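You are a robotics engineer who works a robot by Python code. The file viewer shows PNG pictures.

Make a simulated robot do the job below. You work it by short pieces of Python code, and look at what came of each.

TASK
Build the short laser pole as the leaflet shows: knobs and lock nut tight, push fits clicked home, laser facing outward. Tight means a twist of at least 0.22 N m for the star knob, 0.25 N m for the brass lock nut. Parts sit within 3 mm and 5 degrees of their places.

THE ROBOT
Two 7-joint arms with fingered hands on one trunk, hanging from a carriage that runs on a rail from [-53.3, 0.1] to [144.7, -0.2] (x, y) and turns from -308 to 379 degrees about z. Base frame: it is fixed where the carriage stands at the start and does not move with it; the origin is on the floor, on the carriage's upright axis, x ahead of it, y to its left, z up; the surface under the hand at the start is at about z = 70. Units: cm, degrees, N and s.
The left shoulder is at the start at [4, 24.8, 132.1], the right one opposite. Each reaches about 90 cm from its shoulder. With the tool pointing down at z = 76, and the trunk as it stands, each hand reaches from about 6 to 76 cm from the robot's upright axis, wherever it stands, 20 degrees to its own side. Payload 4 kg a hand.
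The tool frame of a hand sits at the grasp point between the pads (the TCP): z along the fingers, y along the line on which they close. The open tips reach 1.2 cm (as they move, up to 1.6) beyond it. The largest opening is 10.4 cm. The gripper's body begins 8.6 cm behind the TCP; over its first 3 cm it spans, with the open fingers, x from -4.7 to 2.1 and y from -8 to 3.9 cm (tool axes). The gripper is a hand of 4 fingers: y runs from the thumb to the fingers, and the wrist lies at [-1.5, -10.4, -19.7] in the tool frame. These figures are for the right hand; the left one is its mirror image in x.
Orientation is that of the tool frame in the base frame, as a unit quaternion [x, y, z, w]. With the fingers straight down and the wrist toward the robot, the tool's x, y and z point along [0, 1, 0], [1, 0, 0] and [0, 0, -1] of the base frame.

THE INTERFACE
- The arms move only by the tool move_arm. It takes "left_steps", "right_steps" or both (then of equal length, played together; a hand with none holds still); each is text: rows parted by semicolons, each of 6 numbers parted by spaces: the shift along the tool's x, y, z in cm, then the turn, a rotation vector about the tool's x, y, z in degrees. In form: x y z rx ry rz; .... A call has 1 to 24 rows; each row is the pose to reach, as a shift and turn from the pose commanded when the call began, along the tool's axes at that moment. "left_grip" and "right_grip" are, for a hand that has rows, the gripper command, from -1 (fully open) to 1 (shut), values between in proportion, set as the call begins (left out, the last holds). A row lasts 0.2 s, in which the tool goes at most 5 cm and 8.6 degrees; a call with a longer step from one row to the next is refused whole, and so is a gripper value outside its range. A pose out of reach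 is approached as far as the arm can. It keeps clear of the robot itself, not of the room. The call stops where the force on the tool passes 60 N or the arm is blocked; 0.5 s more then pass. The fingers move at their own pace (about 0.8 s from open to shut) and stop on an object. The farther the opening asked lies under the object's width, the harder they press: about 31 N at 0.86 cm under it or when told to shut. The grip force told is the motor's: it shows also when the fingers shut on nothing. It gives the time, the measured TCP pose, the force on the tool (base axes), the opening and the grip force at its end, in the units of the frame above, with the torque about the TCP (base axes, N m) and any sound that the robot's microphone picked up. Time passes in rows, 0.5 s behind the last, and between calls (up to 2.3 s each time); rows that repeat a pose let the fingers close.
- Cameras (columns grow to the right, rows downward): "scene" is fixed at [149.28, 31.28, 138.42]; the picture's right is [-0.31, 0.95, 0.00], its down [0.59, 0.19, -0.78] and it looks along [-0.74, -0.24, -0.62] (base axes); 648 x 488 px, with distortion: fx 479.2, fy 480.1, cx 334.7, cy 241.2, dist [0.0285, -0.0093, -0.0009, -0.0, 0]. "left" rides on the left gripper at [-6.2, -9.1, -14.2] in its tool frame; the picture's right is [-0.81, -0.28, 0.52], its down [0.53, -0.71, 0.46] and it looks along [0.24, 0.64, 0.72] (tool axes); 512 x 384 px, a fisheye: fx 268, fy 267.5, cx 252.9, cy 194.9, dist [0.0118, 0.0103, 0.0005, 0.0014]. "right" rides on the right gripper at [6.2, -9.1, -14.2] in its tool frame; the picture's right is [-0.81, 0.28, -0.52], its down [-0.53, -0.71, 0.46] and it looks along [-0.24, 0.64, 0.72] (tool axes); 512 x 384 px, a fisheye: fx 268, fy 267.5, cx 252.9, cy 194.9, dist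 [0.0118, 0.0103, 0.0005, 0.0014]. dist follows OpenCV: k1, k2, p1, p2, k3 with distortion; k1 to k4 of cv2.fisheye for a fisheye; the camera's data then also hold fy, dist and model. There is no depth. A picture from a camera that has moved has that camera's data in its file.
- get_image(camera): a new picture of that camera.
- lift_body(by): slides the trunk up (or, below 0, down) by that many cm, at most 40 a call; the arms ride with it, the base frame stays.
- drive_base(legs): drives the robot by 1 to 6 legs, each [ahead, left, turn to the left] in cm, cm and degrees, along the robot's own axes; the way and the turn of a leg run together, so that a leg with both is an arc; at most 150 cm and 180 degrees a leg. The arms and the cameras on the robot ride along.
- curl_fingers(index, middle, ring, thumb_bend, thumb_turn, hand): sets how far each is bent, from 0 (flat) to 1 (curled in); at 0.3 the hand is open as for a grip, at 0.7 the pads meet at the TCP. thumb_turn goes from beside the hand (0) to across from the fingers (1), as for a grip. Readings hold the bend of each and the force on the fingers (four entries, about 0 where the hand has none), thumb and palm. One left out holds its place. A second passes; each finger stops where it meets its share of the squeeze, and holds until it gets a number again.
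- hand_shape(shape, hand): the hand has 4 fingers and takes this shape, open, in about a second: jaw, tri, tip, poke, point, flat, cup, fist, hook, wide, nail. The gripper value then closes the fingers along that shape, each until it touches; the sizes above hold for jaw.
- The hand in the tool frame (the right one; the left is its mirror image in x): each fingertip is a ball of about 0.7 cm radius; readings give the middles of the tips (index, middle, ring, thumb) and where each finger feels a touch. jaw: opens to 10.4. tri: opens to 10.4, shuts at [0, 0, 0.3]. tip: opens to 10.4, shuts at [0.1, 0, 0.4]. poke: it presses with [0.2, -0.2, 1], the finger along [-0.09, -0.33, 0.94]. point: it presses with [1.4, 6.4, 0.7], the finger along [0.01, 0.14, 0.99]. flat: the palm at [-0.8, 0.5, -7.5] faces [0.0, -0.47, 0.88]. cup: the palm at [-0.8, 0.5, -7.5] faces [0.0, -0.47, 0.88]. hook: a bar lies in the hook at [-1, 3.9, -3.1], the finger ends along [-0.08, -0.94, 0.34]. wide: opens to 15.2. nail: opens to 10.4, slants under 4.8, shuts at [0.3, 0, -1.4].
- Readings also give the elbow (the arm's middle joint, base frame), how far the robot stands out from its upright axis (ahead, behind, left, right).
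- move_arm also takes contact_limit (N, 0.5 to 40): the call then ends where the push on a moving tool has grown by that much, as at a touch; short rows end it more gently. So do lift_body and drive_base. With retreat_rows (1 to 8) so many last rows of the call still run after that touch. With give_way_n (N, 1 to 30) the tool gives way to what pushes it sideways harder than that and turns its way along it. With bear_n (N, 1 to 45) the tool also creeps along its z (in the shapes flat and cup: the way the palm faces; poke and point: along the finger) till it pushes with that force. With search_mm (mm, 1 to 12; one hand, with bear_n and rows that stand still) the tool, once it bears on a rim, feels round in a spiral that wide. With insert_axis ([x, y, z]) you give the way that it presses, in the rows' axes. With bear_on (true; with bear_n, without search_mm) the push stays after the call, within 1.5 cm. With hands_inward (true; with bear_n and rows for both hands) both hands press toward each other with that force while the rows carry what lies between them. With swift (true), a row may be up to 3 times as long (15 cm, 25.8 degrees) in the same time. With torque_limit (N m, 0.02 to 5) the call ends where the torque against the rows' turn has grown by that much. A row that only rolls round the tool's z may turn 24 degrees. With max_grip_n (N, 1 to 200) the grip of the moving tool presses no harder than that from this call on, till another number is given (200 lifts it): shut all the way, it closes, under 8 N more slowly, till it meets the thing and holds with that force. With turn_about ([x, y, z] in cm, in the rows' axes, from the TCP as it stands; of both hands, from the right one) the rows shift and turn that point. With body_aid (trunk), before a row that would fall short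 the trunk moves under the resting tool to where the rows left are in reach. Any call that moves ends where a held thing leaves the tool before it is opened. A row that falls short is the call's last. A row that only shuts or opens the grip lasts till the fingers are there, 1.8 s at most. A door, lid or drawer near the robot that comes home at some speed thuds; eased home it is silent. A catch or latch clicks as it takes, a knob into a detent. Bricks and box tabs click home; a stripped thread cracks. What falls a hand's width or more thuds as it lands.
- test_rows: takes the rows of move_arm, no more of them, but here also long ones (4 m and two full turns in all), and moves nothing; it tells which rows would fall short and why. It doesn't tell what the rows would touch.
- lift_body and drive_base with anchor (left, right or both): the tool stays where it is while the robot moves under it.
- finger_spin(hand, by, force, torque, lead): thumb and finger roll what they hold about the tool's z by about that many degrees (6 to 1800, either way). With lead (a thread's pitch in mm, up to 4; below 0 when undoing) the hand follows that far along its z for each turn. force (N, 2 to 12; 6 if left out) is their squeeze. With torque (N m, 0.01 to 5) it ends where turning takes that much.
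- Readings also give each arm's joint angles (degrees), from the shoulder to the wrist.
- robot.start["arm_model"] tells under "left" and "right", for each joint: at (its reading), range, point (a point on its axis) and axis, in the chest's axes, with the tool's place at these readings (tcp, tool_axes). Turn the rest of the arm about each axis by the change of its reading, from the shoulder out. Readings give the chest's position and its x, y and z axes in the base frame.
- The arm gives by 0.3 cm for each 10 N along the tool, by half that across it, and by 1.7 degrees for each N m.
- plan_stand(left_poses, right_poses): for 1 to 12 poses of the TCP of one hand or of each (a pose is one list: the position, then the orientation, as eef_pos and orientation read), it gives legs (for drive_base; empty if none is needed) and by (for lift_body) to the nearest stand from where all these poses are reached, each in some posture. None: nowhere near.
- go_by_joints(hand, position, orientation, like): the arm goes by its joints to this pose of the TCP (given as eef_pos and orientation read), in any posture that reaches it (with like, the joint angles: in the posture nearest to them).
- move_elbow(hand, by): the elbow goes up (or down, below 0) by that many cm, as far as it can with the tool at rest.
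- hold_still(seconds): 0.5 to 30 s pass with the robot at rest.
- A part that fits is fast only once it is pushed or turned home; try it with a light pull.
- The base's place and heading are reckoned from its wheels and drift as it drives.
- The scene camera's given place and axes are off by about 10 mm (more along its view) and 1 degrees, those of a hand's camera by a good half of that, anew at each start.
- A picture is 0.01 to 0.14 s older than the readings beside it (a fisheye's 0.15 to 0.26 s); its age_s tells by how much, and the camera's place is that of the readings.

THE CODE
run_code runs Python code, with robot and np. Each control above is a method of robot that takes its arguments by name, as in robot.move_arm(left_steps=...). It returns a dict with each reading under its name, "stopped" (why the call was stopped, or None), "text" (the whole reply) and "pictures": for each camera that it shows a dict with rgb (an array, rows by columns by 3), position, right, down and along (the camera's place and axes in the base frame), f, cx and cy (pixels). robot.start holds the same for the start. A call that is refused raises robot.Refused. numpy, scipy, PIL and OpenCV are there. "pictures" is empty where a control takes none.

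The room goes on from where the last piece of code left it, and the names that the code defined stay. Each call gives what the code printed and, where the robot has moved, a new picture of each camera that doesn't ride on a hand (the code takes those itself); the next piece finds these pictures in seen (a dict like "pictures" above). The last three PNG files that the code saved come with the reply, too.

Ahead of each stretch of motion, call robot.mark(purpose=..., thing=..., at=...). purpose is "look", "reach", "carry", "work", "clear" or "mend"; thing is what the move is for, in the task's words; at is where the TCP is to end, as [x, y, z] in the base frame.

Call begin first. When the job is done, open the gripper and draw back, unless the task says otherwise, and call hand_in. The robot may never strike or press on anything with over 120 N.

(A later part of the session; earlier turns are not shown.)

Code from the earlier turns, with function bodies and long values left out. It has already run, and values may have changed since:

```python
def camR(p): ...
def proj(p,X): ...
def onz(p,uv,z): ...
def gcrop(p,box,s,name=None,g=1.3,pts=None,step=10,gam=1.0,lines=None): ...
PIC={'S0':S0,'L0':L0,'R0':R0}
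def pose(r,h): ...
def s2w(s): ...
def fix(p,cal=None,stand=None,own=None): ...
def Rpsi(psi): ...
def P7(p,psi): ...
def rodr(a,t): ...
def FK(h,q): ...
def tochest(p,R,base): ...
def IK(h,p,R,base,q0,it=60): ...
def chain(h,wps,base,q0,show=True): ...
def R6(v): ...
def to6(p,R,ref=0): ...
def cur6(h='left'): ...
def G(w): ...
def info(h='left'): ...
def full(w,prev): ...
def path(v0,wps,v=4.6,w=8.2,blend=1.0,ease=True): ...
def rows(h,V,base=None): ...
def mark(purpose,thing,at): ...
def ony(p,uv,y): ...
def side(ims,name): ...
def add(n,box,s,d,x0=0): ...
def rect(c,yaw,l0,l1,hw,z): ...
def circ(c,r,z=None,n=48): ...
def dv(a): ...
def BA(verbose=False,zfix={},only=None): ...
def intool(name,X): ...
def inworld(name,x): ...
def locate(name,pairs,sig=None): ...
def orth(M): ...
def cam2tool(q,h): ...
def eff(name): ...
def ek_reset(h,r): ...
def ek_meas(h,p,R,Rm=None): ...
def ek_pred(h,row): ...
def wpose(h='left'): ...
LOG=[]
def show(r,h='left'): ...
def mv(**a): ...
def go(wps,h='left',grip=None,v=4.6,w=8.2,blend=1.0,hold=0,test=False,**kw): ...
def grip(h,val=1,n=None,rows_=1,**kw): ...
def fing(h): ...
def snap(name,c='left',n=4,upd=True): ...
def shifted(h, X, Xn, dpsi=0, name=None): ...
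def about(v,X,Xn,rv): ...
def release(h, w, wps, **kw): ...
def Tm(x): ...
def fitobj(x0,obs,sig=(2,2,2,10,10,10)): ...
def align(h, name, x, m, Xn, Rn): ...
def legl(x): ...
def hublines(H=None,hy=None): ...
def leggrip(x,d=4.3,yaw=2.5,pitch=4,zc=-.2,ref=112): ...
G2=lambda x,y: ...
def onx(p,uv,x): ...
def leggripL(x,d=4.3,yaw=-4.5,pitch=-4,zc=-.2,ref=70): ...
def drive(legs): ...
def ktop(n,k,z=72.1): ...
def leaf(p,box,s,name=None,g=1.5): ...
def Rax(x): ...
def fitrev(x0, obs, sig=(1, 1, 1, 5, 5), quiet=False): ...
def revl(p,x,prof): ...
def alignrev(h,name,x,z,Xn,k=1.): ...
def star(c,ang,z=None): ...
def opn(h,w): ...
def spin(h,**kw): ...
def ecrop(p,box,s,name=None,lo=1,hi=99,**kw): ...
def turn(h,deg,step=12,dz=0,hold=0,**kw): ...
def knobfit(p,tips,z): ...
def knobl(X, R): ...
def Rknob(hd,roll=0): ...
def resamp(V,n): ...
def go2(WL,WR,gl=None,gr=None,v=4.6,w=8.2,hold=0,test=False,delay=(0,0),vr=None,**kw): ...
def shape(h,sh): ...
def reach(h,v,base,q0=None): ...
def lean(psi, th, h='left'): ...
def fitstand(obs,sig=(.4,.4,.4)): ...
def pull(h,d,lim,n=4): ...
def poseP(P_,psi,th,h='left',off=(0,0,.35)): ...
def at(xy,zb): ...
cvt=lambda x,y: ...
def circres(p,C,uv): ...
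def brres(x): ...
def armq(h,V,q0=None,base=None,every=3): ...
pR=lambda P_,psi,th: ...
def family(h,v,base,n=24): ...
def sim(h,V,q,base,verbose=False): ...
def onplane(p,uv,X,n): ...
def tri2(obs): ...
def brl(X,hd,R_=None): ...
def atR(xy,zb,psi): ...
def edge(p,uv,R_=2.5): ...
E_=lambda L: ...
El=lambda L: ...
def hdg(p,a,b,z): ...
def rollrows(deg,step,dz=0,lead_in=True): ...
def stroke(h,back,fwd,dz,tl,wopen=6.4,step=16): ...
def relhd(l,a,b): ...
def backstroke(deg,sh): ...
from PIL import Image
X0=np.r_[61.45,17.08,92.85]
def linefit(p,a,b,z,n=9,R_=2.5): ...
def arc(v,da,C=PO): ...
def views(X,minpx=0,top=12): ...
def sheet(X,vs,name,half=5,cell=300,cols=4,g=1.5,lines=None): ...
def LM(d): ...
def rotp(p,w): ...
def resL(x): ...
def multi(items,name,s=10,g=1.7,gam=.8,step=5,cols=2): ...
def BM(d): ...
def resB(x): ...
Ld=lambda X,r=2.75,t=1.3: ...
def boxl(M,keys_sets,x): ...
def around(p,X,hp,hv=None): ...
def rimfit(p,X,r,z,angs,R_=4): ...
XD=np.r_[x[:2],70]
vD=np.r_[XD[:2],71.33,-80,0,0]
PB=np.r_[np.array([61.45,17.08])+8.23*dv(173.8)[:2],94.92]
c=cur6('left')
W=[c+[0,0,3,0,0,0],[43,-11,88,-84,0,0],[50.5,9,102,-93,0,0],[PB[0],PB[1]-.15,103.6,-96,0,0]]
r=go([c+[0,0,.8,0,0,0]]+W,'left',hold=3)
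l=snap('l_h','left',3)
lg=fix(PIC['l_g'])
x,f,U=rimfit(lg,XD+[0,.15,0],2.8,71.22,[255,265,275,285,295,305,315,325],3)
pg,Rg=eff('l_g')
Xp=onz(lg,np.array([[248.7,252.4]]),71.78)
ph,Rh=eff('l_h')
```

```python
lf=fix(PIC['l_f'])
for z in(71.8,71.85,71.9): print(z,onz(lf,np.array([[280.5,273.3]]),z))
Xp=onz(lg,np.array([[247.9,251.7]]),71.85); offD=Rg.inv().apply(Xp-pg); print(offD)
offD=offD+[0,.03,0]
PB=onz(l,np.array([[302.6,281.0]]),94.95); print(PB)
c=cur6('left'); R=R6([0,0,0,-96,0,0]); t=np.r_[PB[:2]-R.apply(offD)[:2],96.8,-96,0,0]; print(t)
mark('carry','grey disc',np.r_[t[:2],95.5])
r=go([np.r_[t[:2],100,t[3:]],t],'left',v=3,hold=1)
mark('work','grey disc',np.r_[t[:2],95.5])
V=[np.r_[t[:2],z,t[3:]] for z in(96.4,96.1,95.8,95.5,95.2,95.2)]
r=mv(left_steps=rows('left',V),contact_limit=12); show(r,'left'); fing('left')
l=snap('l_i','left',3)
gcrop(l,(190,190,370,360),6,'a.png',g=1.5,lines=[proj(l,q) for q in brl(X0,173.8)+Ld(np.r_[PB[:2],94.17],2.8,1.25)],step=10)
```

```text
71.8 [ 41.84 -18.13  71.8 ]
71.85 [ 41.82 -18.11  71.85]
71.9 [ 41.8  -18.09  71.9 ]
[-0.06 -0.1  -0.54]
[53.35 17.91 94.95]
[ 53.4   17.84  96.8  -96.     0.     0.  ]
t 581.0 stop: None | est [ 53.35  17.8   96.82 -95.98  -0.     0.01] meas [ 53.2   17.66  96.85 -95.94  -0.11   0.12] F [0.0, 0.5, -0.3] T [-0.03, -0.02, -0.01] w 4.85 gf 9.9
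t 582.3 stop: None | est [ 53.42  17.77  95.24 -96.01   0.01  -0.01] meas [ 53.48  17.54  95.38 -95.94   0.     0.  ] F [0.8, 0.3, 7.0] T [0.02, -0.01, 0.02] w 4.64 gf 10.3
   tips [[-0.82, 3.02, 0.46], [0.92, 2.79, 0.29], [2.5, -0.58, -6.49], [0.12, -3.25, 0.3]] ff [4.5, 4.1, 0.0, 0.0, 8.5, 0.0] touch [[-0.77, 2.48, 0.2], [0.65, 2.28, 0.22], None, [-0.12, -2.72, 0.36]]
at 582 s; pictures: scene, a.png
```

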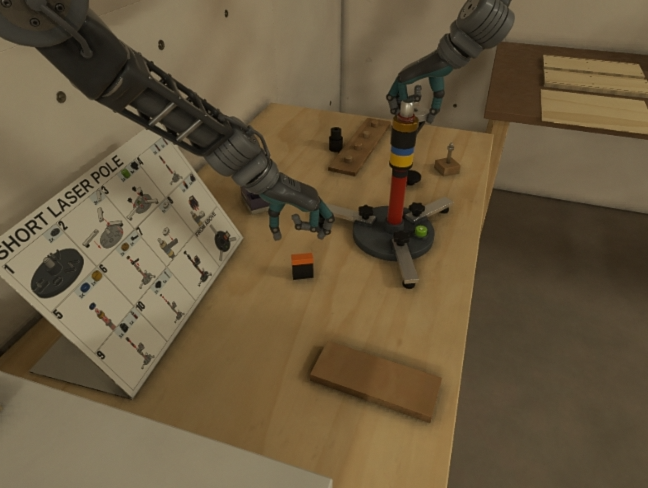

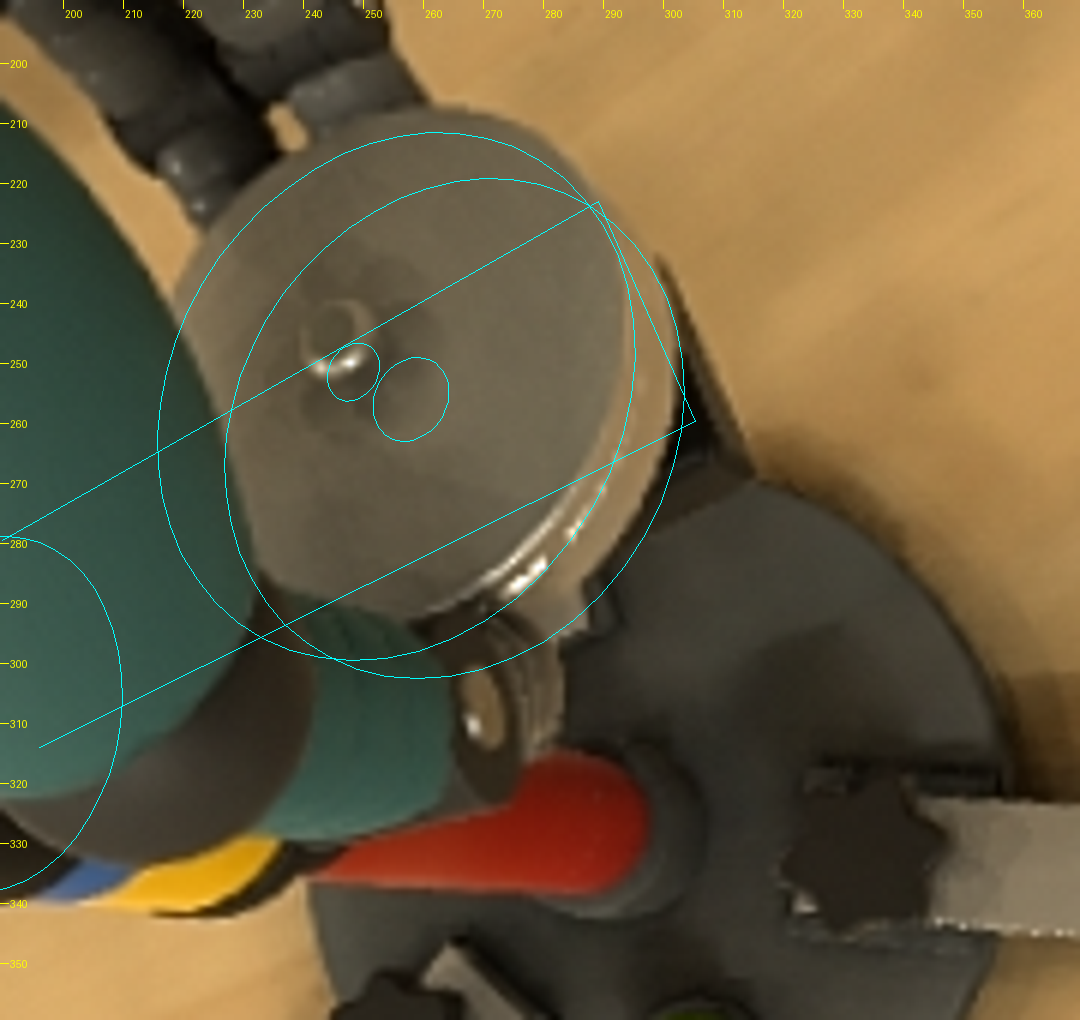

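```python
s=snap('s_i','scene',4)
for z in(96.0,96.2,96.4,96.6,96.8): print(z,onz(l,np.array([[244.5,244.6]]),z))
print(eff('l_i')[0])
multi([('l_i',(210,200,320,310)),],'a.png',s=9,g=1.7,gam=.9)
multi([('s_i',(385,85,445,145),[proj(s,q) for q in Ld(np.r_[PB[:2],94.17],2.8,1.25)]),('s_i',(385,85,445,145))],'b.png',s=10,g=1.7,gam=.9)
```

```text
96.0 [53.35 17.44 96.  ]
96.2 [53.27 17.58 96.2 ]
96.4 [53.19 17.72 96.4 ]
96.6 [53.11 17.86 96.6 ]
96.8 [53.03 18.   96.8 ]
[53.43 17.79 95.3 ]
at 582 s; pictures: a.png, b.png
```

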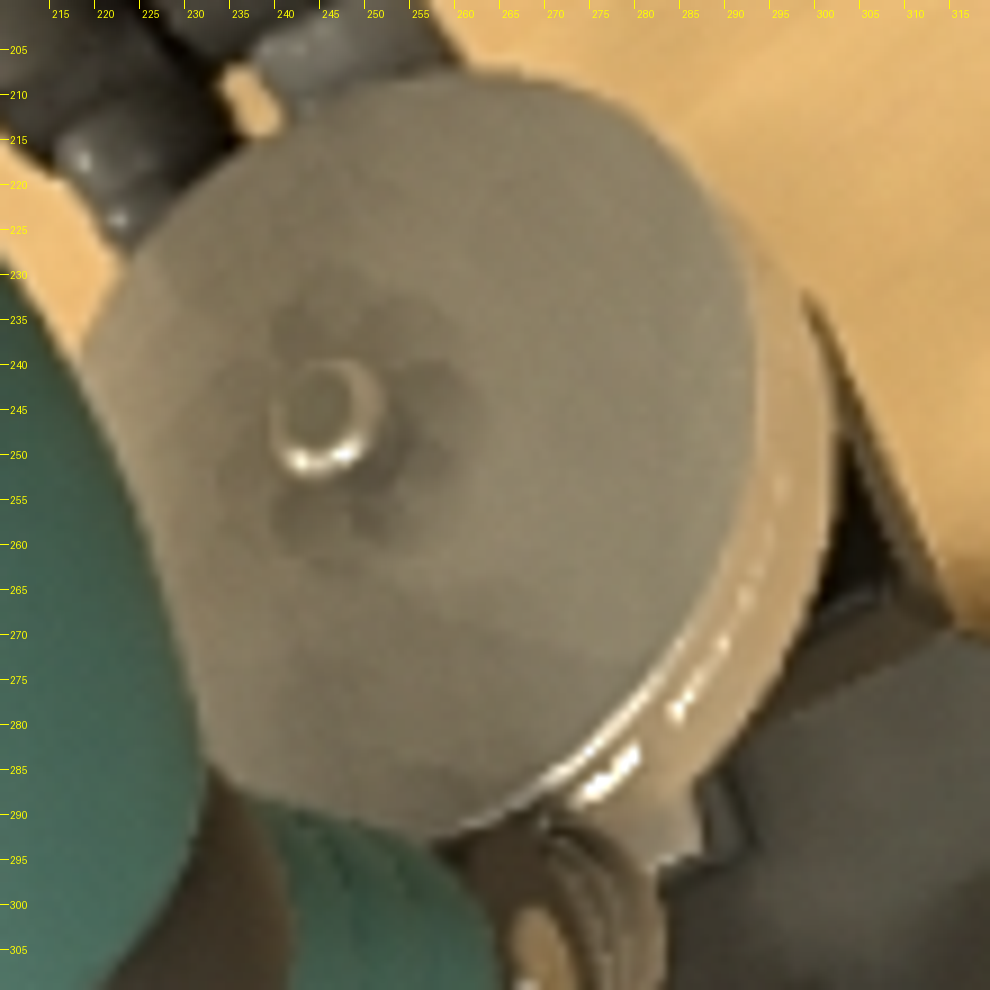

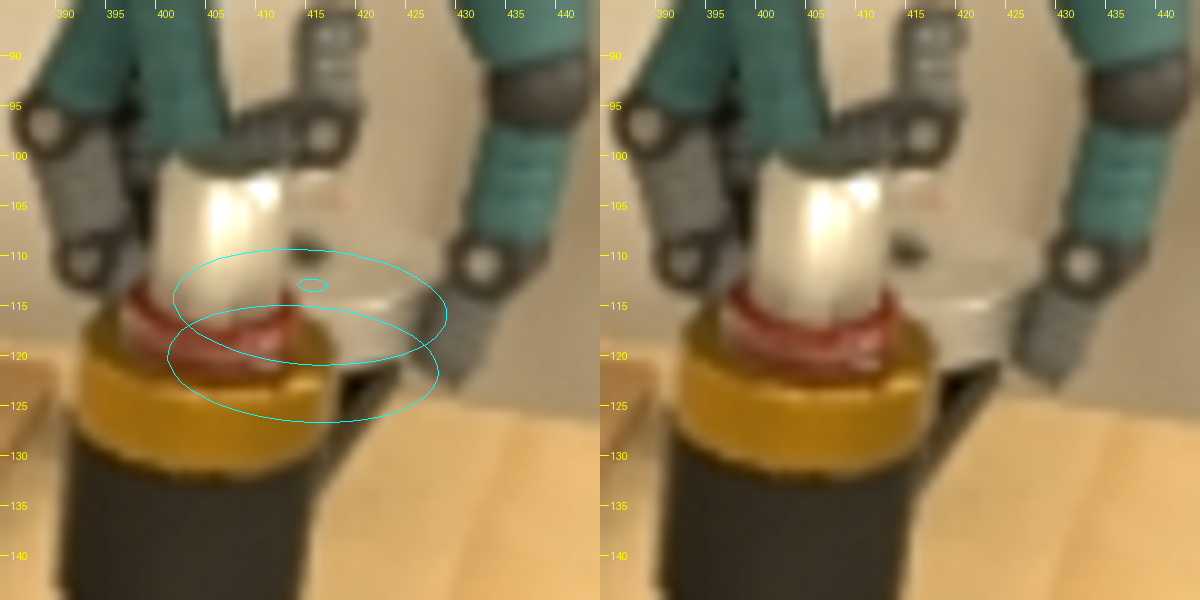

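```python
def discobs(p,x0,rt=2.8,rf=2.68,t=1.25):
    R=Rax(x0); obs=[]; UU=[]
    def add(r_,z,angs,R_=2.5):
        for a in angs:
            u=edge(p,proj(p,(x0[:3]+R.apply(np.r_[r_*dv(a)[:2],z]))[None])[0],R_); obs.append((p,('c',r_,z),u)); UU.append(u)
    return obs,UU,add
def dfit(p,x0,pin,off=0,quiet=False):
    x=np.array(x0,float)
    for it in range(3):
        obs,UU,add=discobs(p,x)
        add(2.78,1.15,np.array([-55,-45,-35,-128,-140,-152,-164,-176])+off,2.5 if it else 3.5)
        add(2.72,1.25,np.array([170,160,150,140])+off,2)
        add(2.78,0.05,np.array([175,165,155,145,135,125])+off,2.5 if it else 3.5)
        obs.append((p,('p',1.85),pin)); obs.append((p,('p',1.85),pin))
        x=fitrev(x,obs,sig=(1,1,1,5,5),quiet=quiet or it<2)
    return x,np.array(UU)
lh=fix(PIC['l_h']); ph,Rh=eff('l_h')
xh0=np.r_[ph+Rh.apply(offD)-[0,0,1.85],0,0]; print('expected',xh0)
xh,Uh=dfit(lh,xh0,(248.1,251.0))
xi,Ui=dfit(l,[53.2,17.75,94.7,0,0],(244.5,244.6))
a_=gcrop(lh,(210,200,320,310),5.5,None,g=1.7,pts=Uh,lines=[proj(lh,q) for q in [xh[:3]+Rax(xh).apply(circ([0,0,z],r_)) for r_,z in((2.78,.05),(2.78,1.15))]])
b_=gcrop(l,(210,200,320,310),5.5,None,g=1.7,pts=Ui,lines=[proj(l,q) for q in [xi[:3]+Rax(xi).apply(circ([0,0,z],r_)) for r_,z in((2.78,.05),(2.78,1.15))]])
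im=Image.new('RGB',(a_.width*2,a_.height)); im.paste(a_,(0,0)); im.paste(b_,(a_.width,0)); im.save('a.png')
print('bracket corners in l_i:',onz(l,np.array([[298.3,231.5],[315,268.3]]),92.85),' in l_h:',onz(lh,np.array([[328.5,259.5],[340.5,285.0]]),92.85))
```

```text
expected [ 53.29  18.05 102.22   0.     0.  ]
fit [ 53.18  18.1  102.32  -1.18   1.3 ] sd [0.02 0.07 0.09 1.1  0.74] res px [-0.9  0.2  1.9 -0.1 -0.2  0.3  0.6 -0.4 -0.   0.1 -0.3 -0.2  0.4  0.1 -0.2  1.5 -1.2 -0.3  0.3  0.3  0.3  0.3]
fit [53.15 17.95 94.72  2.12 -1.05] sd [0.02 0.07 0.08 1.04 0.67] res px [-1.2  0.4  1.  -0.3  0.3  0.1  0.7  1.   0.  -0.2 -0.1 -0.6  0.1 -2.   0.2  0.2 -0.  -0.1  0.3  0.5  0.3  0.5]
bracket corners in l_i: [[50.64 16.97 92.85]
 [50.95 19.89 92.85]]  in l_h: [[50.64 16.75 92.85]
 [50.95 19.52 92.85]]
at 582 s; pictures: a.png
```

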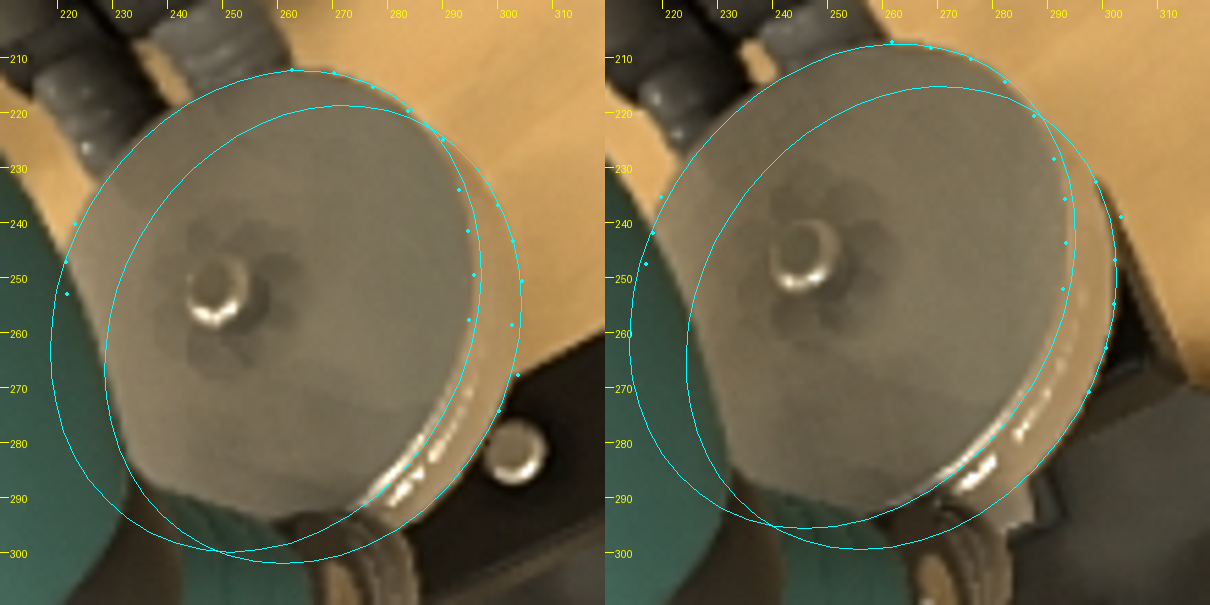

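```python
sh=fix(PIC['s_h'])
def dl(x): return [x[:3]+Rax(x).apply(circ([0,0,z],r_)) for r_,z in((2.8,0),(2.8,1.25),(.35,1.85))]
xi2=np.array([53.26,17.9,94.62,3.3,-2.3])
multi([('s_h',(395,55,450,100),[proj(sh,q) for q in dl(xh0)]),('s_h',(395,55,450,100)),('s_i',(390,92,445,137),[proj(s,q) for q in dl(xi2)]),('s_i',(390,92,445,137))],'b.png',s=11,g=1.6,gam=1.3)
rr=snap('r_i','right',3); print(proj(rr,xi2[None,:3]))
gcrop(rr,(0,0,512,384),2,'c.png',g=1.5,step=0)
```

```text
[[254.34 -79.39]]
at 582 s; pictures: b.png, c.png
```

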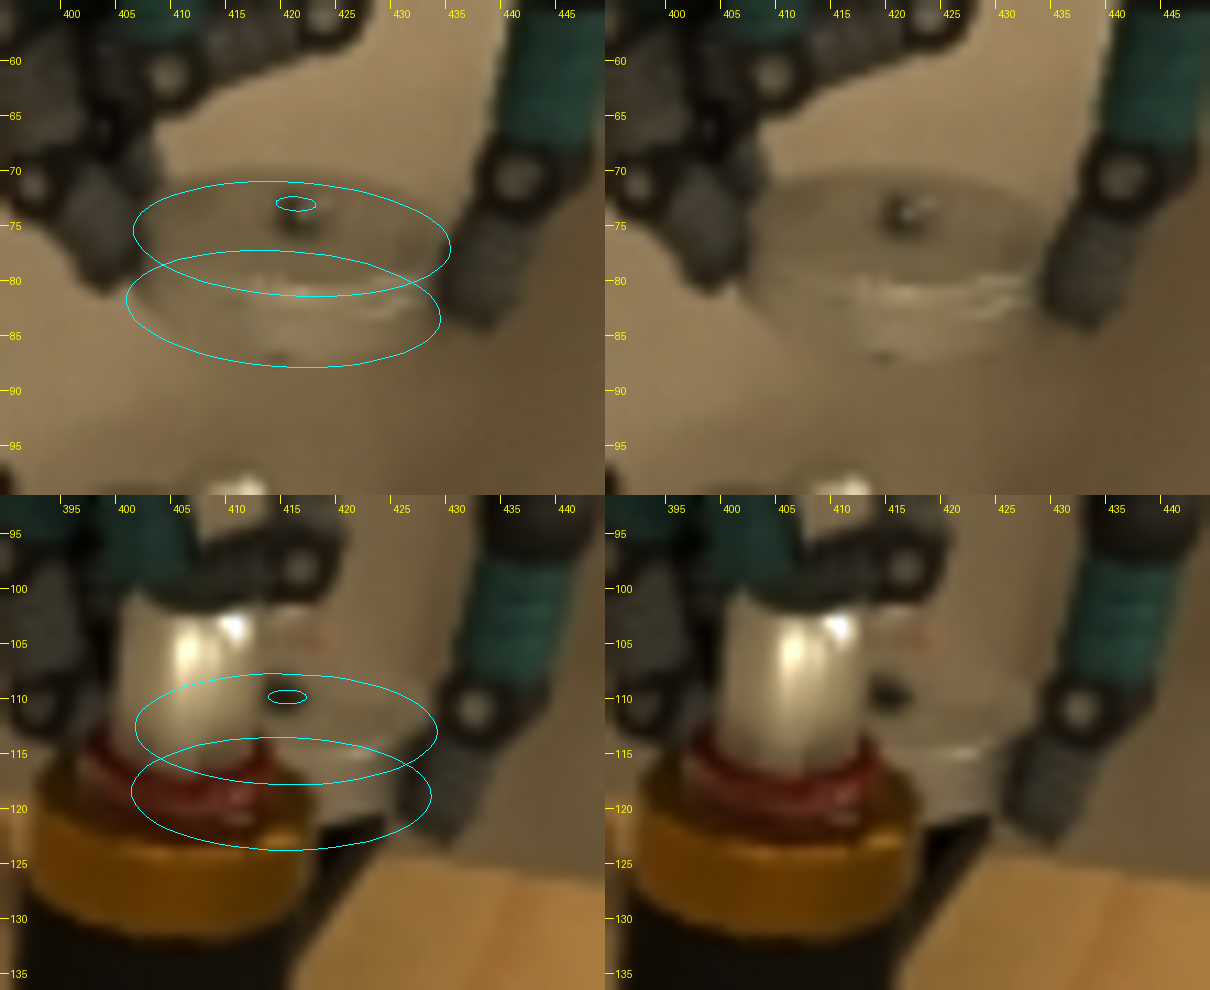

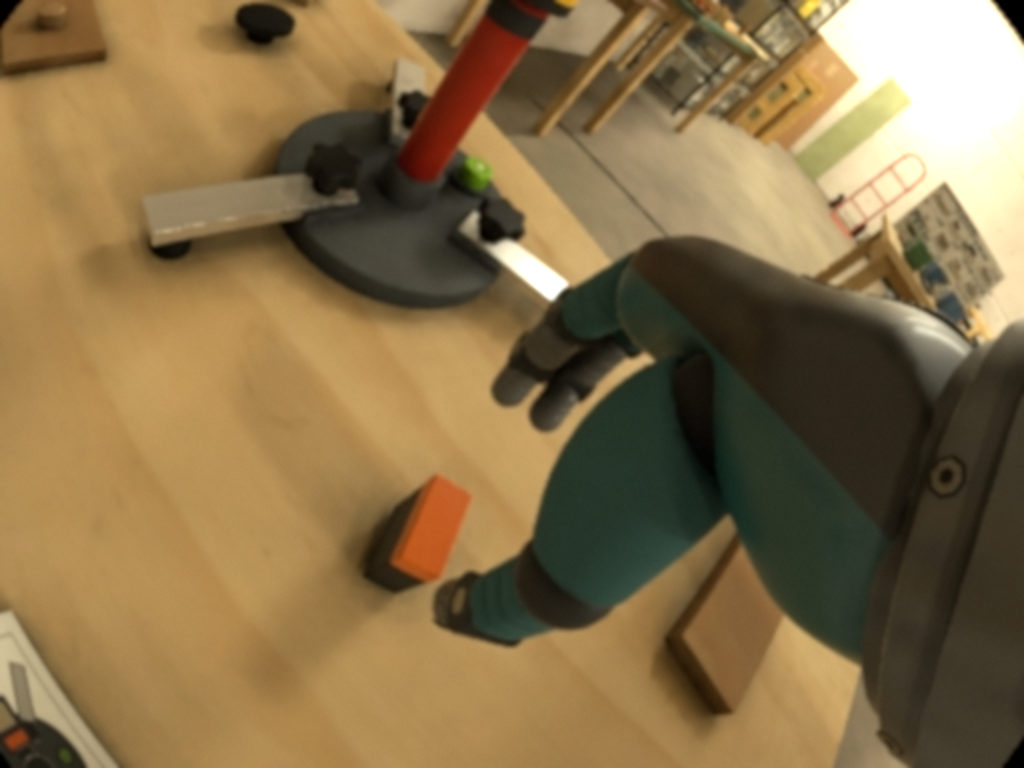

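```python
multi([('l_h',(295,245,350,300)),('l_i',(275,225,330,280))],'a.png',s=11,g=2.6,gam=.7)
def ln(p,a,b,z,n=7,R_=1.8):
    U=np.array([edge(p,np.array(a)+(np.array(b)-np.array(a))*t,R_) for t in np.linspace(0,1,n)]); X=onz(p,U,z)[:,:2]; return X
uB=dv(173.8)[:2]; nB=dv(263.8)[:2]
for nm,p,e1,e2,e3 in(('h',lh,((329.5,262),(338,281)),((300,303),(334,288)),((312,264),(322,258.5))),('i',l,((303,242),(313,264)),((296,280),(311,271.5)),None)):
    X=ln(p,*e1,92.85); print(nm,'end bottom',((X-PB[:2])@uB).round(2))
    X=ln(p,*e2,92.85); print(nm,'side bottom',((X-PB[:2])@nB).round(2))
    if e3: X=ln(p,*e3,94.17); print(nm,'far side top',((X-PB[:2])@nB).round(2))
print(uB,nB)
```

```text
h end bottom [2.52 2.51 2.51 2.53 2.52 2.47 2.43]
h side bottom [-0.99 -1.23 -1.22 -1.01 -1.21 -1.25 -1.27]
h far side top [1.38 1.39 1.39 1.38 1.37 1.38 1.38]
i end bottom [2.6  2.66 2.66 2.66 2.66 2.67 2.65]
i side bottom [-1.68 -1.77 -1.78 -1.78 -1.79 -1.81 -1.81]
[-0.99  0.11] [-0.11 -0.99]
at 582 s; pictures: a.png
```

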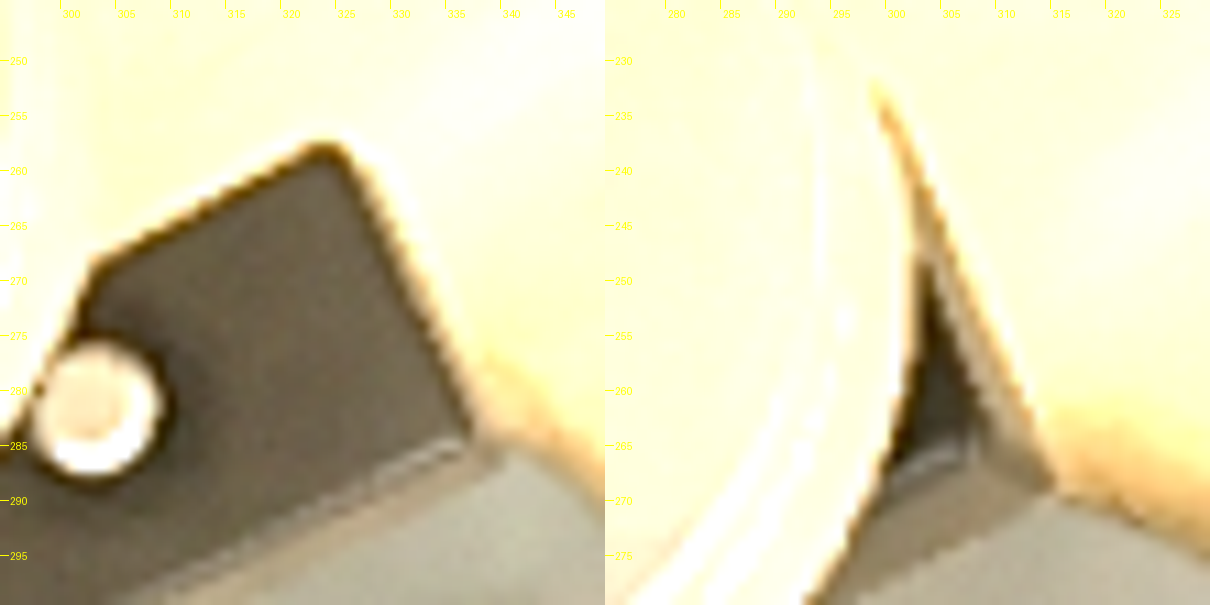

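```python
import cv2
def shift(a,b,box):
    A=cv2.cvtColor(a['rgb'][box[1]:box[3],box[0]:box[2]].astype(np.float32),cv2.COLOR_RGB2GRAY); B=cv2.cvtColor(b['rgb'][box[1]:box[3],box[0]:box[2]].astype(np.float32),cv2.COLOR_RGB2GRAY)
    M=np.eye(2,3,dtype=np.float32); _,M=cv2.findTransformECC(A,B,M,cv2.MOTION_TRANSLATION,(3,100,1e-5),None,1); return M[:,2].round(2)
for nm,b in(('nut',(388,123,418,142)),('rings',(385,140,420,172)),('hub',(350,205,440,260)),('legA',(395,260,425,292)),('board',(305,340,445,420))): print(nm,shift(sh,s,b))
for p,uv,uvb in((lh,(337.3,283.6),(340.5,285.3)),(l,(308.7,264.5),(315,268.7))):
    print([onz(p,np.array([uv]),z).round(2) for z in(94.17,94.0,93.8)],[onz(p,np.array([uvb]),z).round(2) for z in(92.85,92.5)])
for k in('l_h','l_i'): print(PIC[k]['own'],PIC[k]['position'],PIC[k]['r']['left_eef_pos'])
multi([('l_h',(260,280,480,384)),('l_i',(260,280,480,384))],'a.png',s=5,g=1.7,gam=.9,cols=1,step=10)
```

```text
nut [0.04 0.03]
rings [ 0.05 -0.04]
hub [-0.01 -0.01]
legA [-0.01  0.01]
board [-0.    0.01]
[array([50.98, 19.64, 94.17]), array([51.  , 19.58, 94.  ]), array([51.02, 19.52, 93.8 ])] [array([50.97, 19.54, 92.85]), array([51.01, 19.44, 92.5 ])]
[array([50.94, 20.  , 94.17]), array([50.97, 19.93, 94.  ]), array([51.  , 19.84, 93.8 ])] [array([50.96, 19.91, 92.85]), array([51.02, 19.77, 92.5 ])]
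[ 0.05 -0.21 -0.03 -0.04  0.03 -0.12] [ 47.93  27.7  117.74] [53.36, 17.87, 103.52]
[-0.07 -0.11 -0.26  0.07 -0.01 -0.03] [ 48.13  27.39 109.76] [53.34, 17.35, 95.38]
at 582 s; pictures: a.png
```

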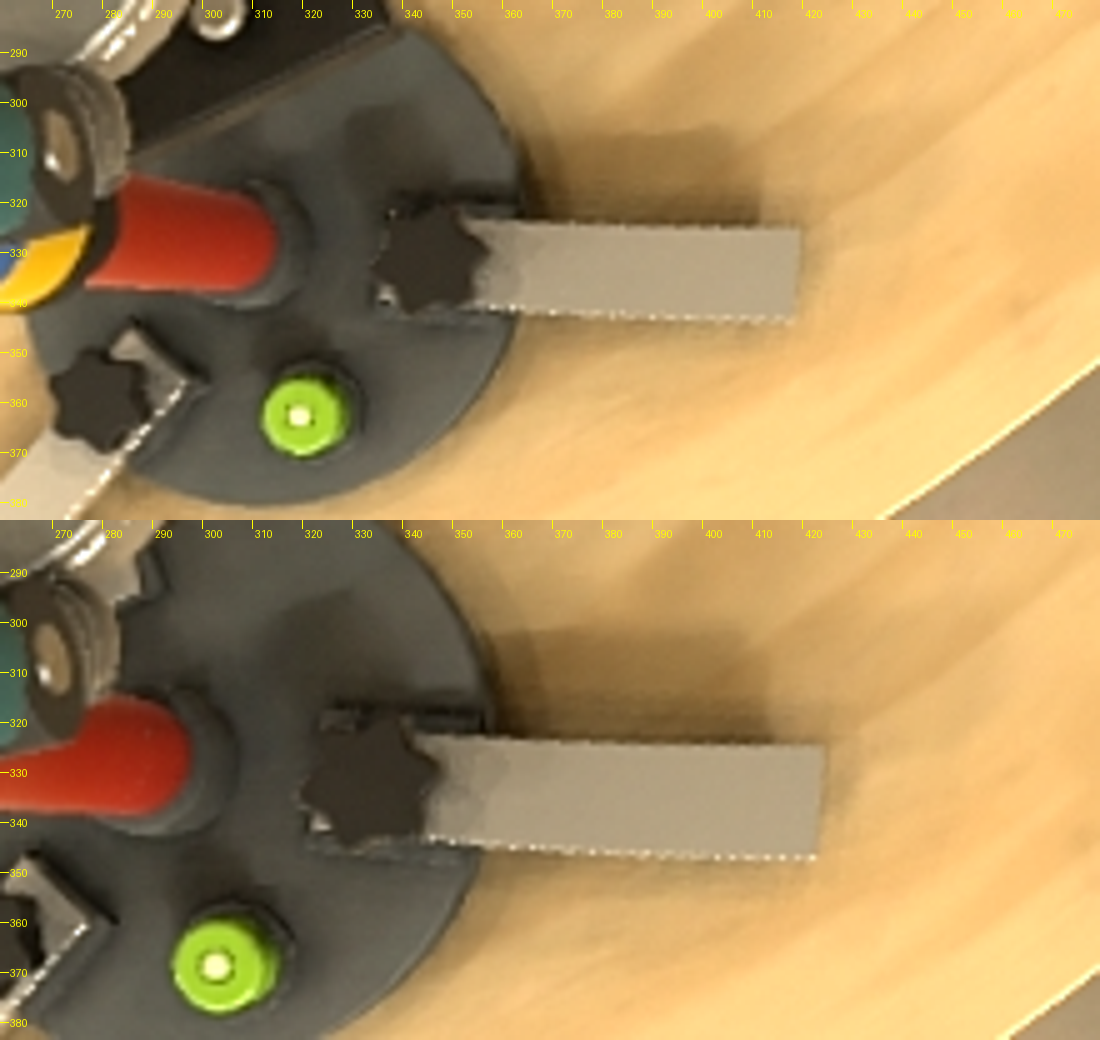

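```python
c=cur6('left'); mark('mend','grey disc',c+[.15,.2,0,0,0,0])
V=[c+[0,0,.3,0,0,0],c+[.15,.2,.35,0,0,0],c+[.15,.2,.35,0,0,0]]
r=mv(left_steps=rows('left',V)); show(r,'left'); fing('left')
l=snap('l_j','left',4)
multi([('l_j',(210,200,330,310))],'a.png',s=9,g=1.9,gam=.75)
```

```text
t 583.0 stop: None | est [ 53.57  17.97  95.64 -96.     0.     0.  ] meas [ 53.5   17.83  95.56 -95.94  -0.11   0.12] F [0.6, -1.3, -0.2] T [0.02, -0.01, 0.02] w 4.62 gf 10.3
   tips [[-0.82, 3.02, 0.46], [0.93, 2.76, 0.41], [2.5, -0.58, -6.49], [-0.06, -3.12, 0.35]] ff [4.9, 3.5, 0.0, 0.1, 7.4, 0.0] touch [[-0.77, 2.57, 0.18], [0.56, 2.22, 0.3], None, [-0.2, -2.72, 0.3]]
at 583 s; pictures: scene, a.png
```

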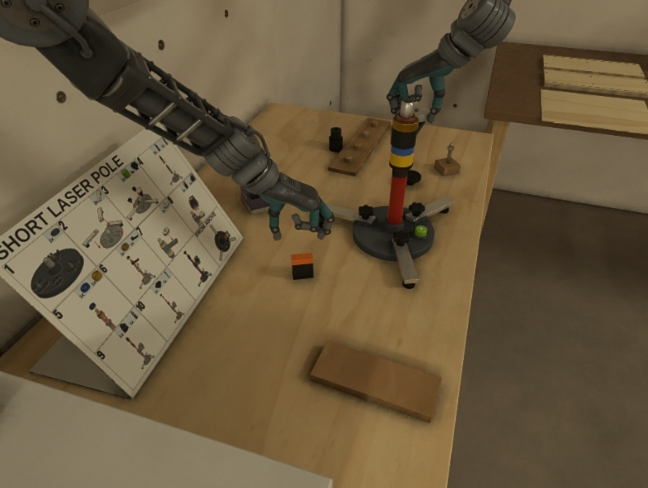

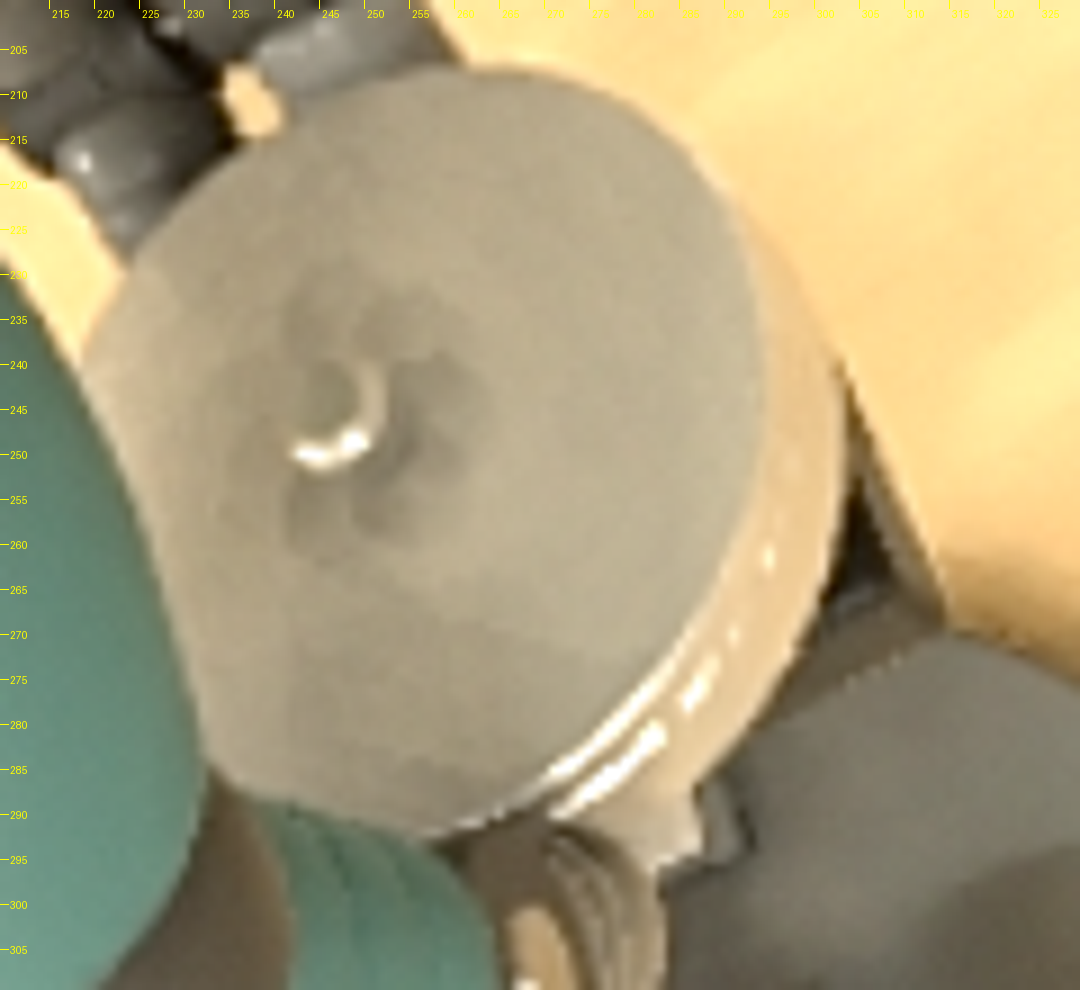

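```python
sj=snap('s_j','scene',6); si=fix(PIC['s_i'])
print('disc',shift(si,sj,(414,104,424,122)),'thumb',shift(si,sj,(426,100,440,124)),'nut',shift(si,sj,(388,123,418,142)))
multi([('s_i',(400,97,440,132)),('s_j',(400,97,440,132))],'b.png',s=15,g=1.9,gam=1.3)
xj,Uj=dfit(l,[53.2,17.9,94.8,2,-1],(245.2,244.0)); print('corner',onz(l,np.array([[308.7,264.0]]),94.17),onz(l,np.array([[315,268.3]]),92.85))
r=robot.hold_still(seconds=0.5) if False else None
for r in LOG[-5:]: print(r['t'],r['left_eef_pos'],r['left_ft_force'],r.get('left_mean force'),r['left_torque'])
```

```text
disc [0.21 0.12] thumb [ 0.66 -0.5 ] nut [0.03 0.02]
fit [53.21 18.15 95.14  1.85 -1.22] sd [0.02 0.07 0.08 1.02 0.66] res px [-1.   0.3  0.7 -0.3 -0.1  0.3  0.8  1.1  0.1  0.3 -0.4 -0.3  0.3 -0.1 -2.4 -0.2 -0.2  0.1  0.2  0.5  0.2  0.5]
corner [51.11 19.99 94.17] [51.13 19.92 92.85]
576.5 [41.66, -18.13, 71.27] [0.9, -0.3, -0.5] [-0.1, -0.01, -0.08] [-0.01, 0.01, -0.04]
579.8 [53.36, 17.87, 103.52] [0.4, 0.5, -1.7] [-0.08, 0.23, -0.83] [-0.03, 0.01, -0.02]
581.0 [53.06, 17.47, 96.85] [0.0, 0.5, -0.3] None [-0.03, -0.02, -0.01]
582.3 [53.34, 17.35, 95.38] [0.8, 0.3, 7.0] None [0.02, -0.01, 0.02]
583.0 [53.36, 17.64, 95.56] [0.6, -1.3, -0.2] None [0.02, -0.01, 0.02]
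at 583 s; pictures: b.png
```

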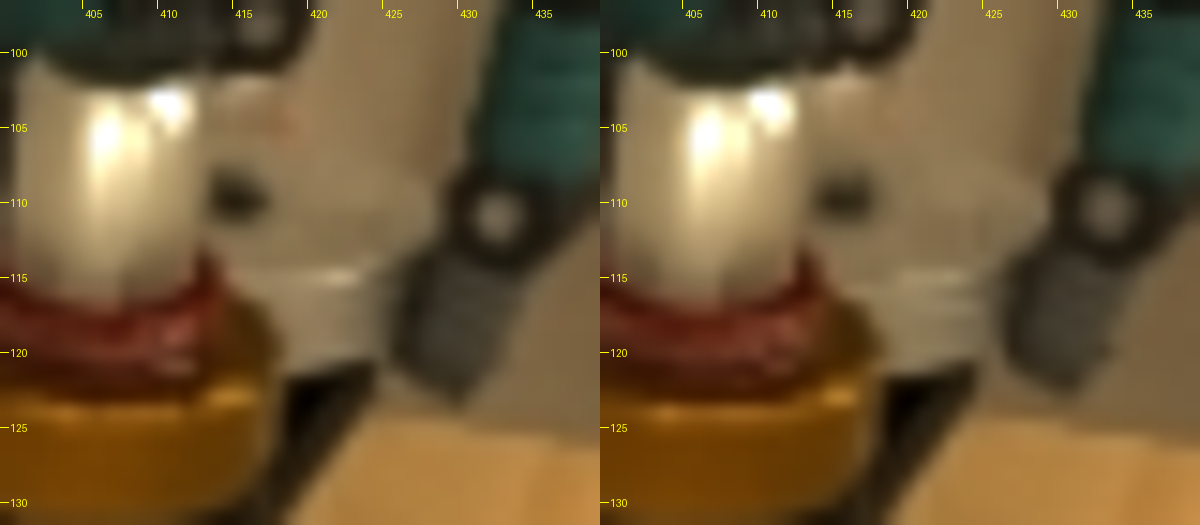

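```python
mark('work','grey disc',cur6('left'))
opn('left',6.2); fing('left')
l=snap('l_k','left',4); sk=snap('s_k','scene',6)
xk,Uk=dfit(l,[53.3,18.1,94.6,0,0],(247,247),quiet=True)
multi([('l_k',(210,200,330,310))],'a.png',s=9,g=1.9,gam=.9)
multi([('s_j',(400,97,440,132)),('s_k',(400,97,440,132))],'b.png',s=15,g=1.9,gam=1.3)
```

```text
t 584.3 stop: None | est [ 53.56  17.95  95.63 -95.98  -0.01   0.02] meas [ 53.53  17.87  95.57 -95.94  -0.11   0.01] F [-0.11, -0.05, 0.11] T [0.05, -0.02, 0.0] w 6.14 gf 0.0
   tips [[-0.96, 3.87, 0.41], [0.91, 3.77, 0.49], [2.5, -0.72, -5.59], [-0.05, -3.83, 0.29]] ff [0.1, 0.0, 0.0, 0.1, 0.0, 0.0] touch None
at 584 s; pictures: scene, a.png, b.png
```

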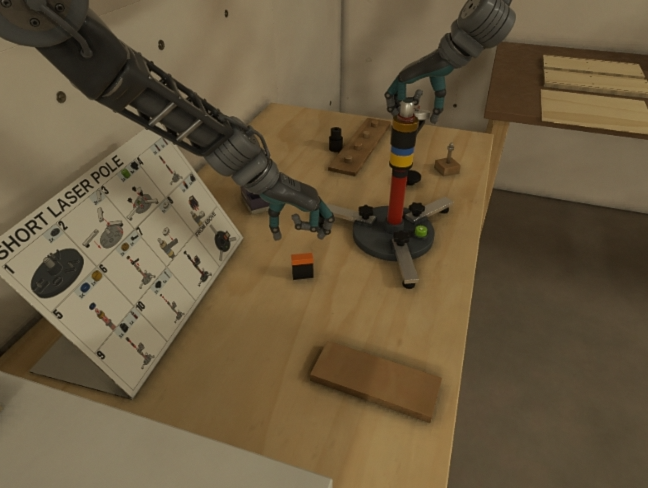

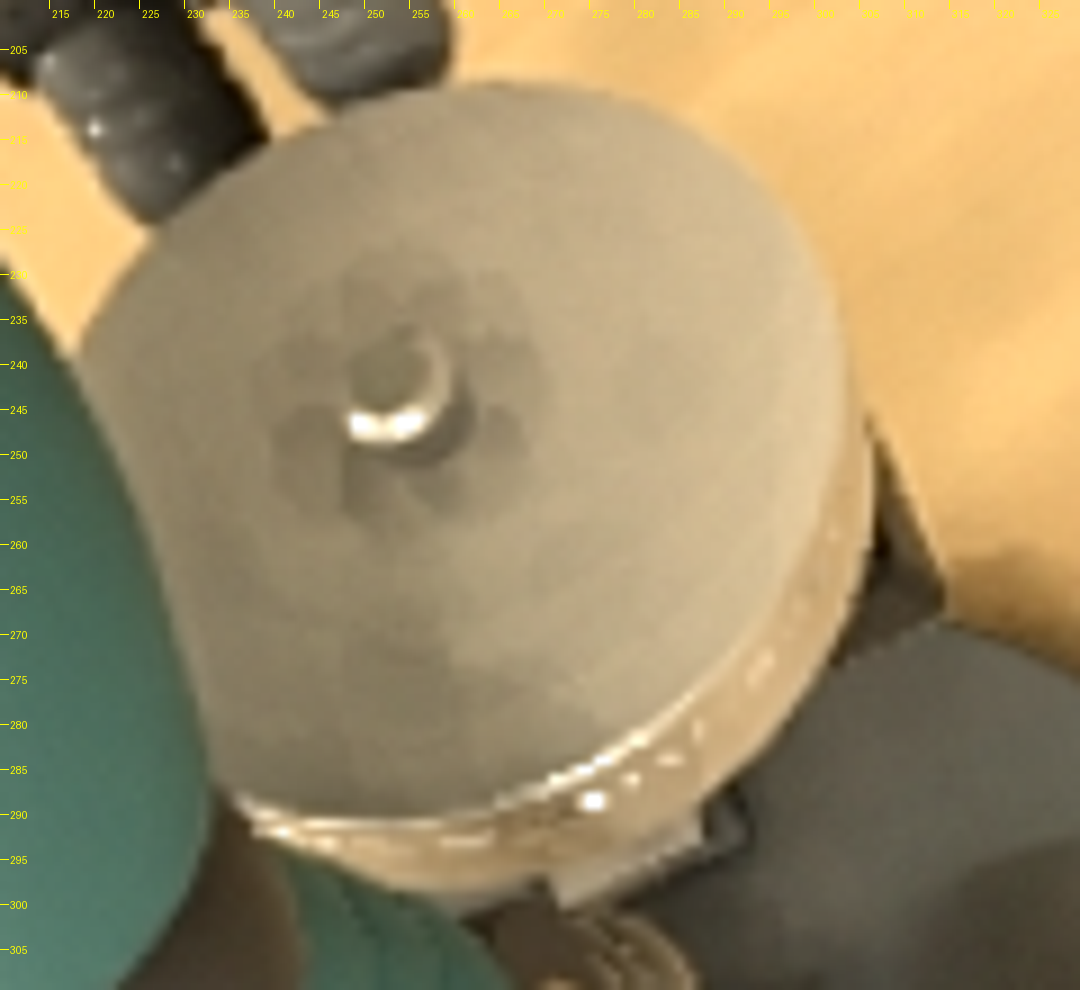

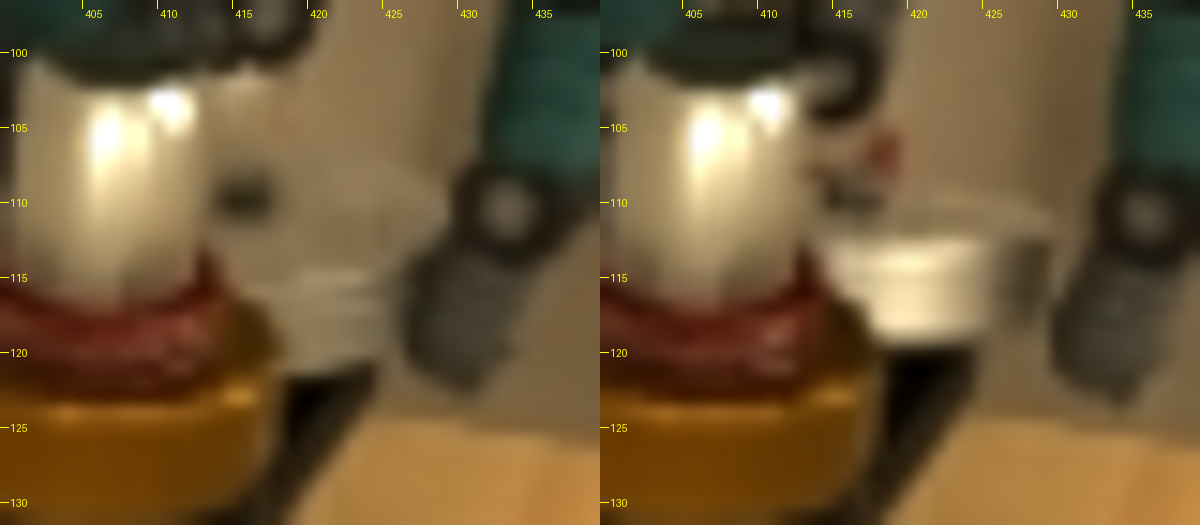

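```python
def dfit2(p,x0,pin,sets,quiet=False,sig=(1,1,1,10,10)):
    x=np.array(x0,float)
    for it in range(4):
        obs,UU,add=discobs(p,x)
        for r_,z,angs in sets: add(r_,z,angs,2.2 if it else 3.5)
        obs.append((p,('p',1.85),pin)); obs.append((p,('p',1.85),pin))
        x=fitrev(x,obs,sig=sig,quiet=quiet or it<3)
    return x,np.array(UU)
SETS=[(2.78,1.15,[-55,-45,-35,-100,-115,-128,-140,-152,-164,-176]),(2.72,1.25,[160,150,140,130,120,110,100,90,80]),(2.78,.05,[165,155,145,135,125,115,100,90])]
xk,Uk=dfit2(l,[53.1,18.1,94.9,0,-13],(252.3,241.0),SETS)
gcrop(l,(210,200,330,310),9,'a.png',g=1.7,pts=Uk,lines=[proj(l,q) for q in dl(xk)+brl(X0,173.8)])
print('corner',onz(l,np.array([[314.5,267.7]]),92.85))
multi([('s_k',(400,97,440,132),[proj(sk,q) for q in dl(xk)])],'b.png',s=15,g=1.9,gam=1.3)
```

```text
fit [ 53.19  18.22  95.13   1.56 -14.68] sd [0.02 0.05 0.07 0.66 0.62] res px [ 0.   0.3  1.2 -0.3 -0.3  0.1 -0.2  0.1  0.5  0.1 -0.7 -0.5 -0.1 -0.1 -0.7  1.2 -1.2  1.1 -0.7  0.3  0.4  0.1  0.4  0.3  0.4 -0.1 -1.9  0.4  0.6  0.4  0.6]
corner [51.13 19.85 92.85]
at 584 s; pictures: a.png, b.png
```

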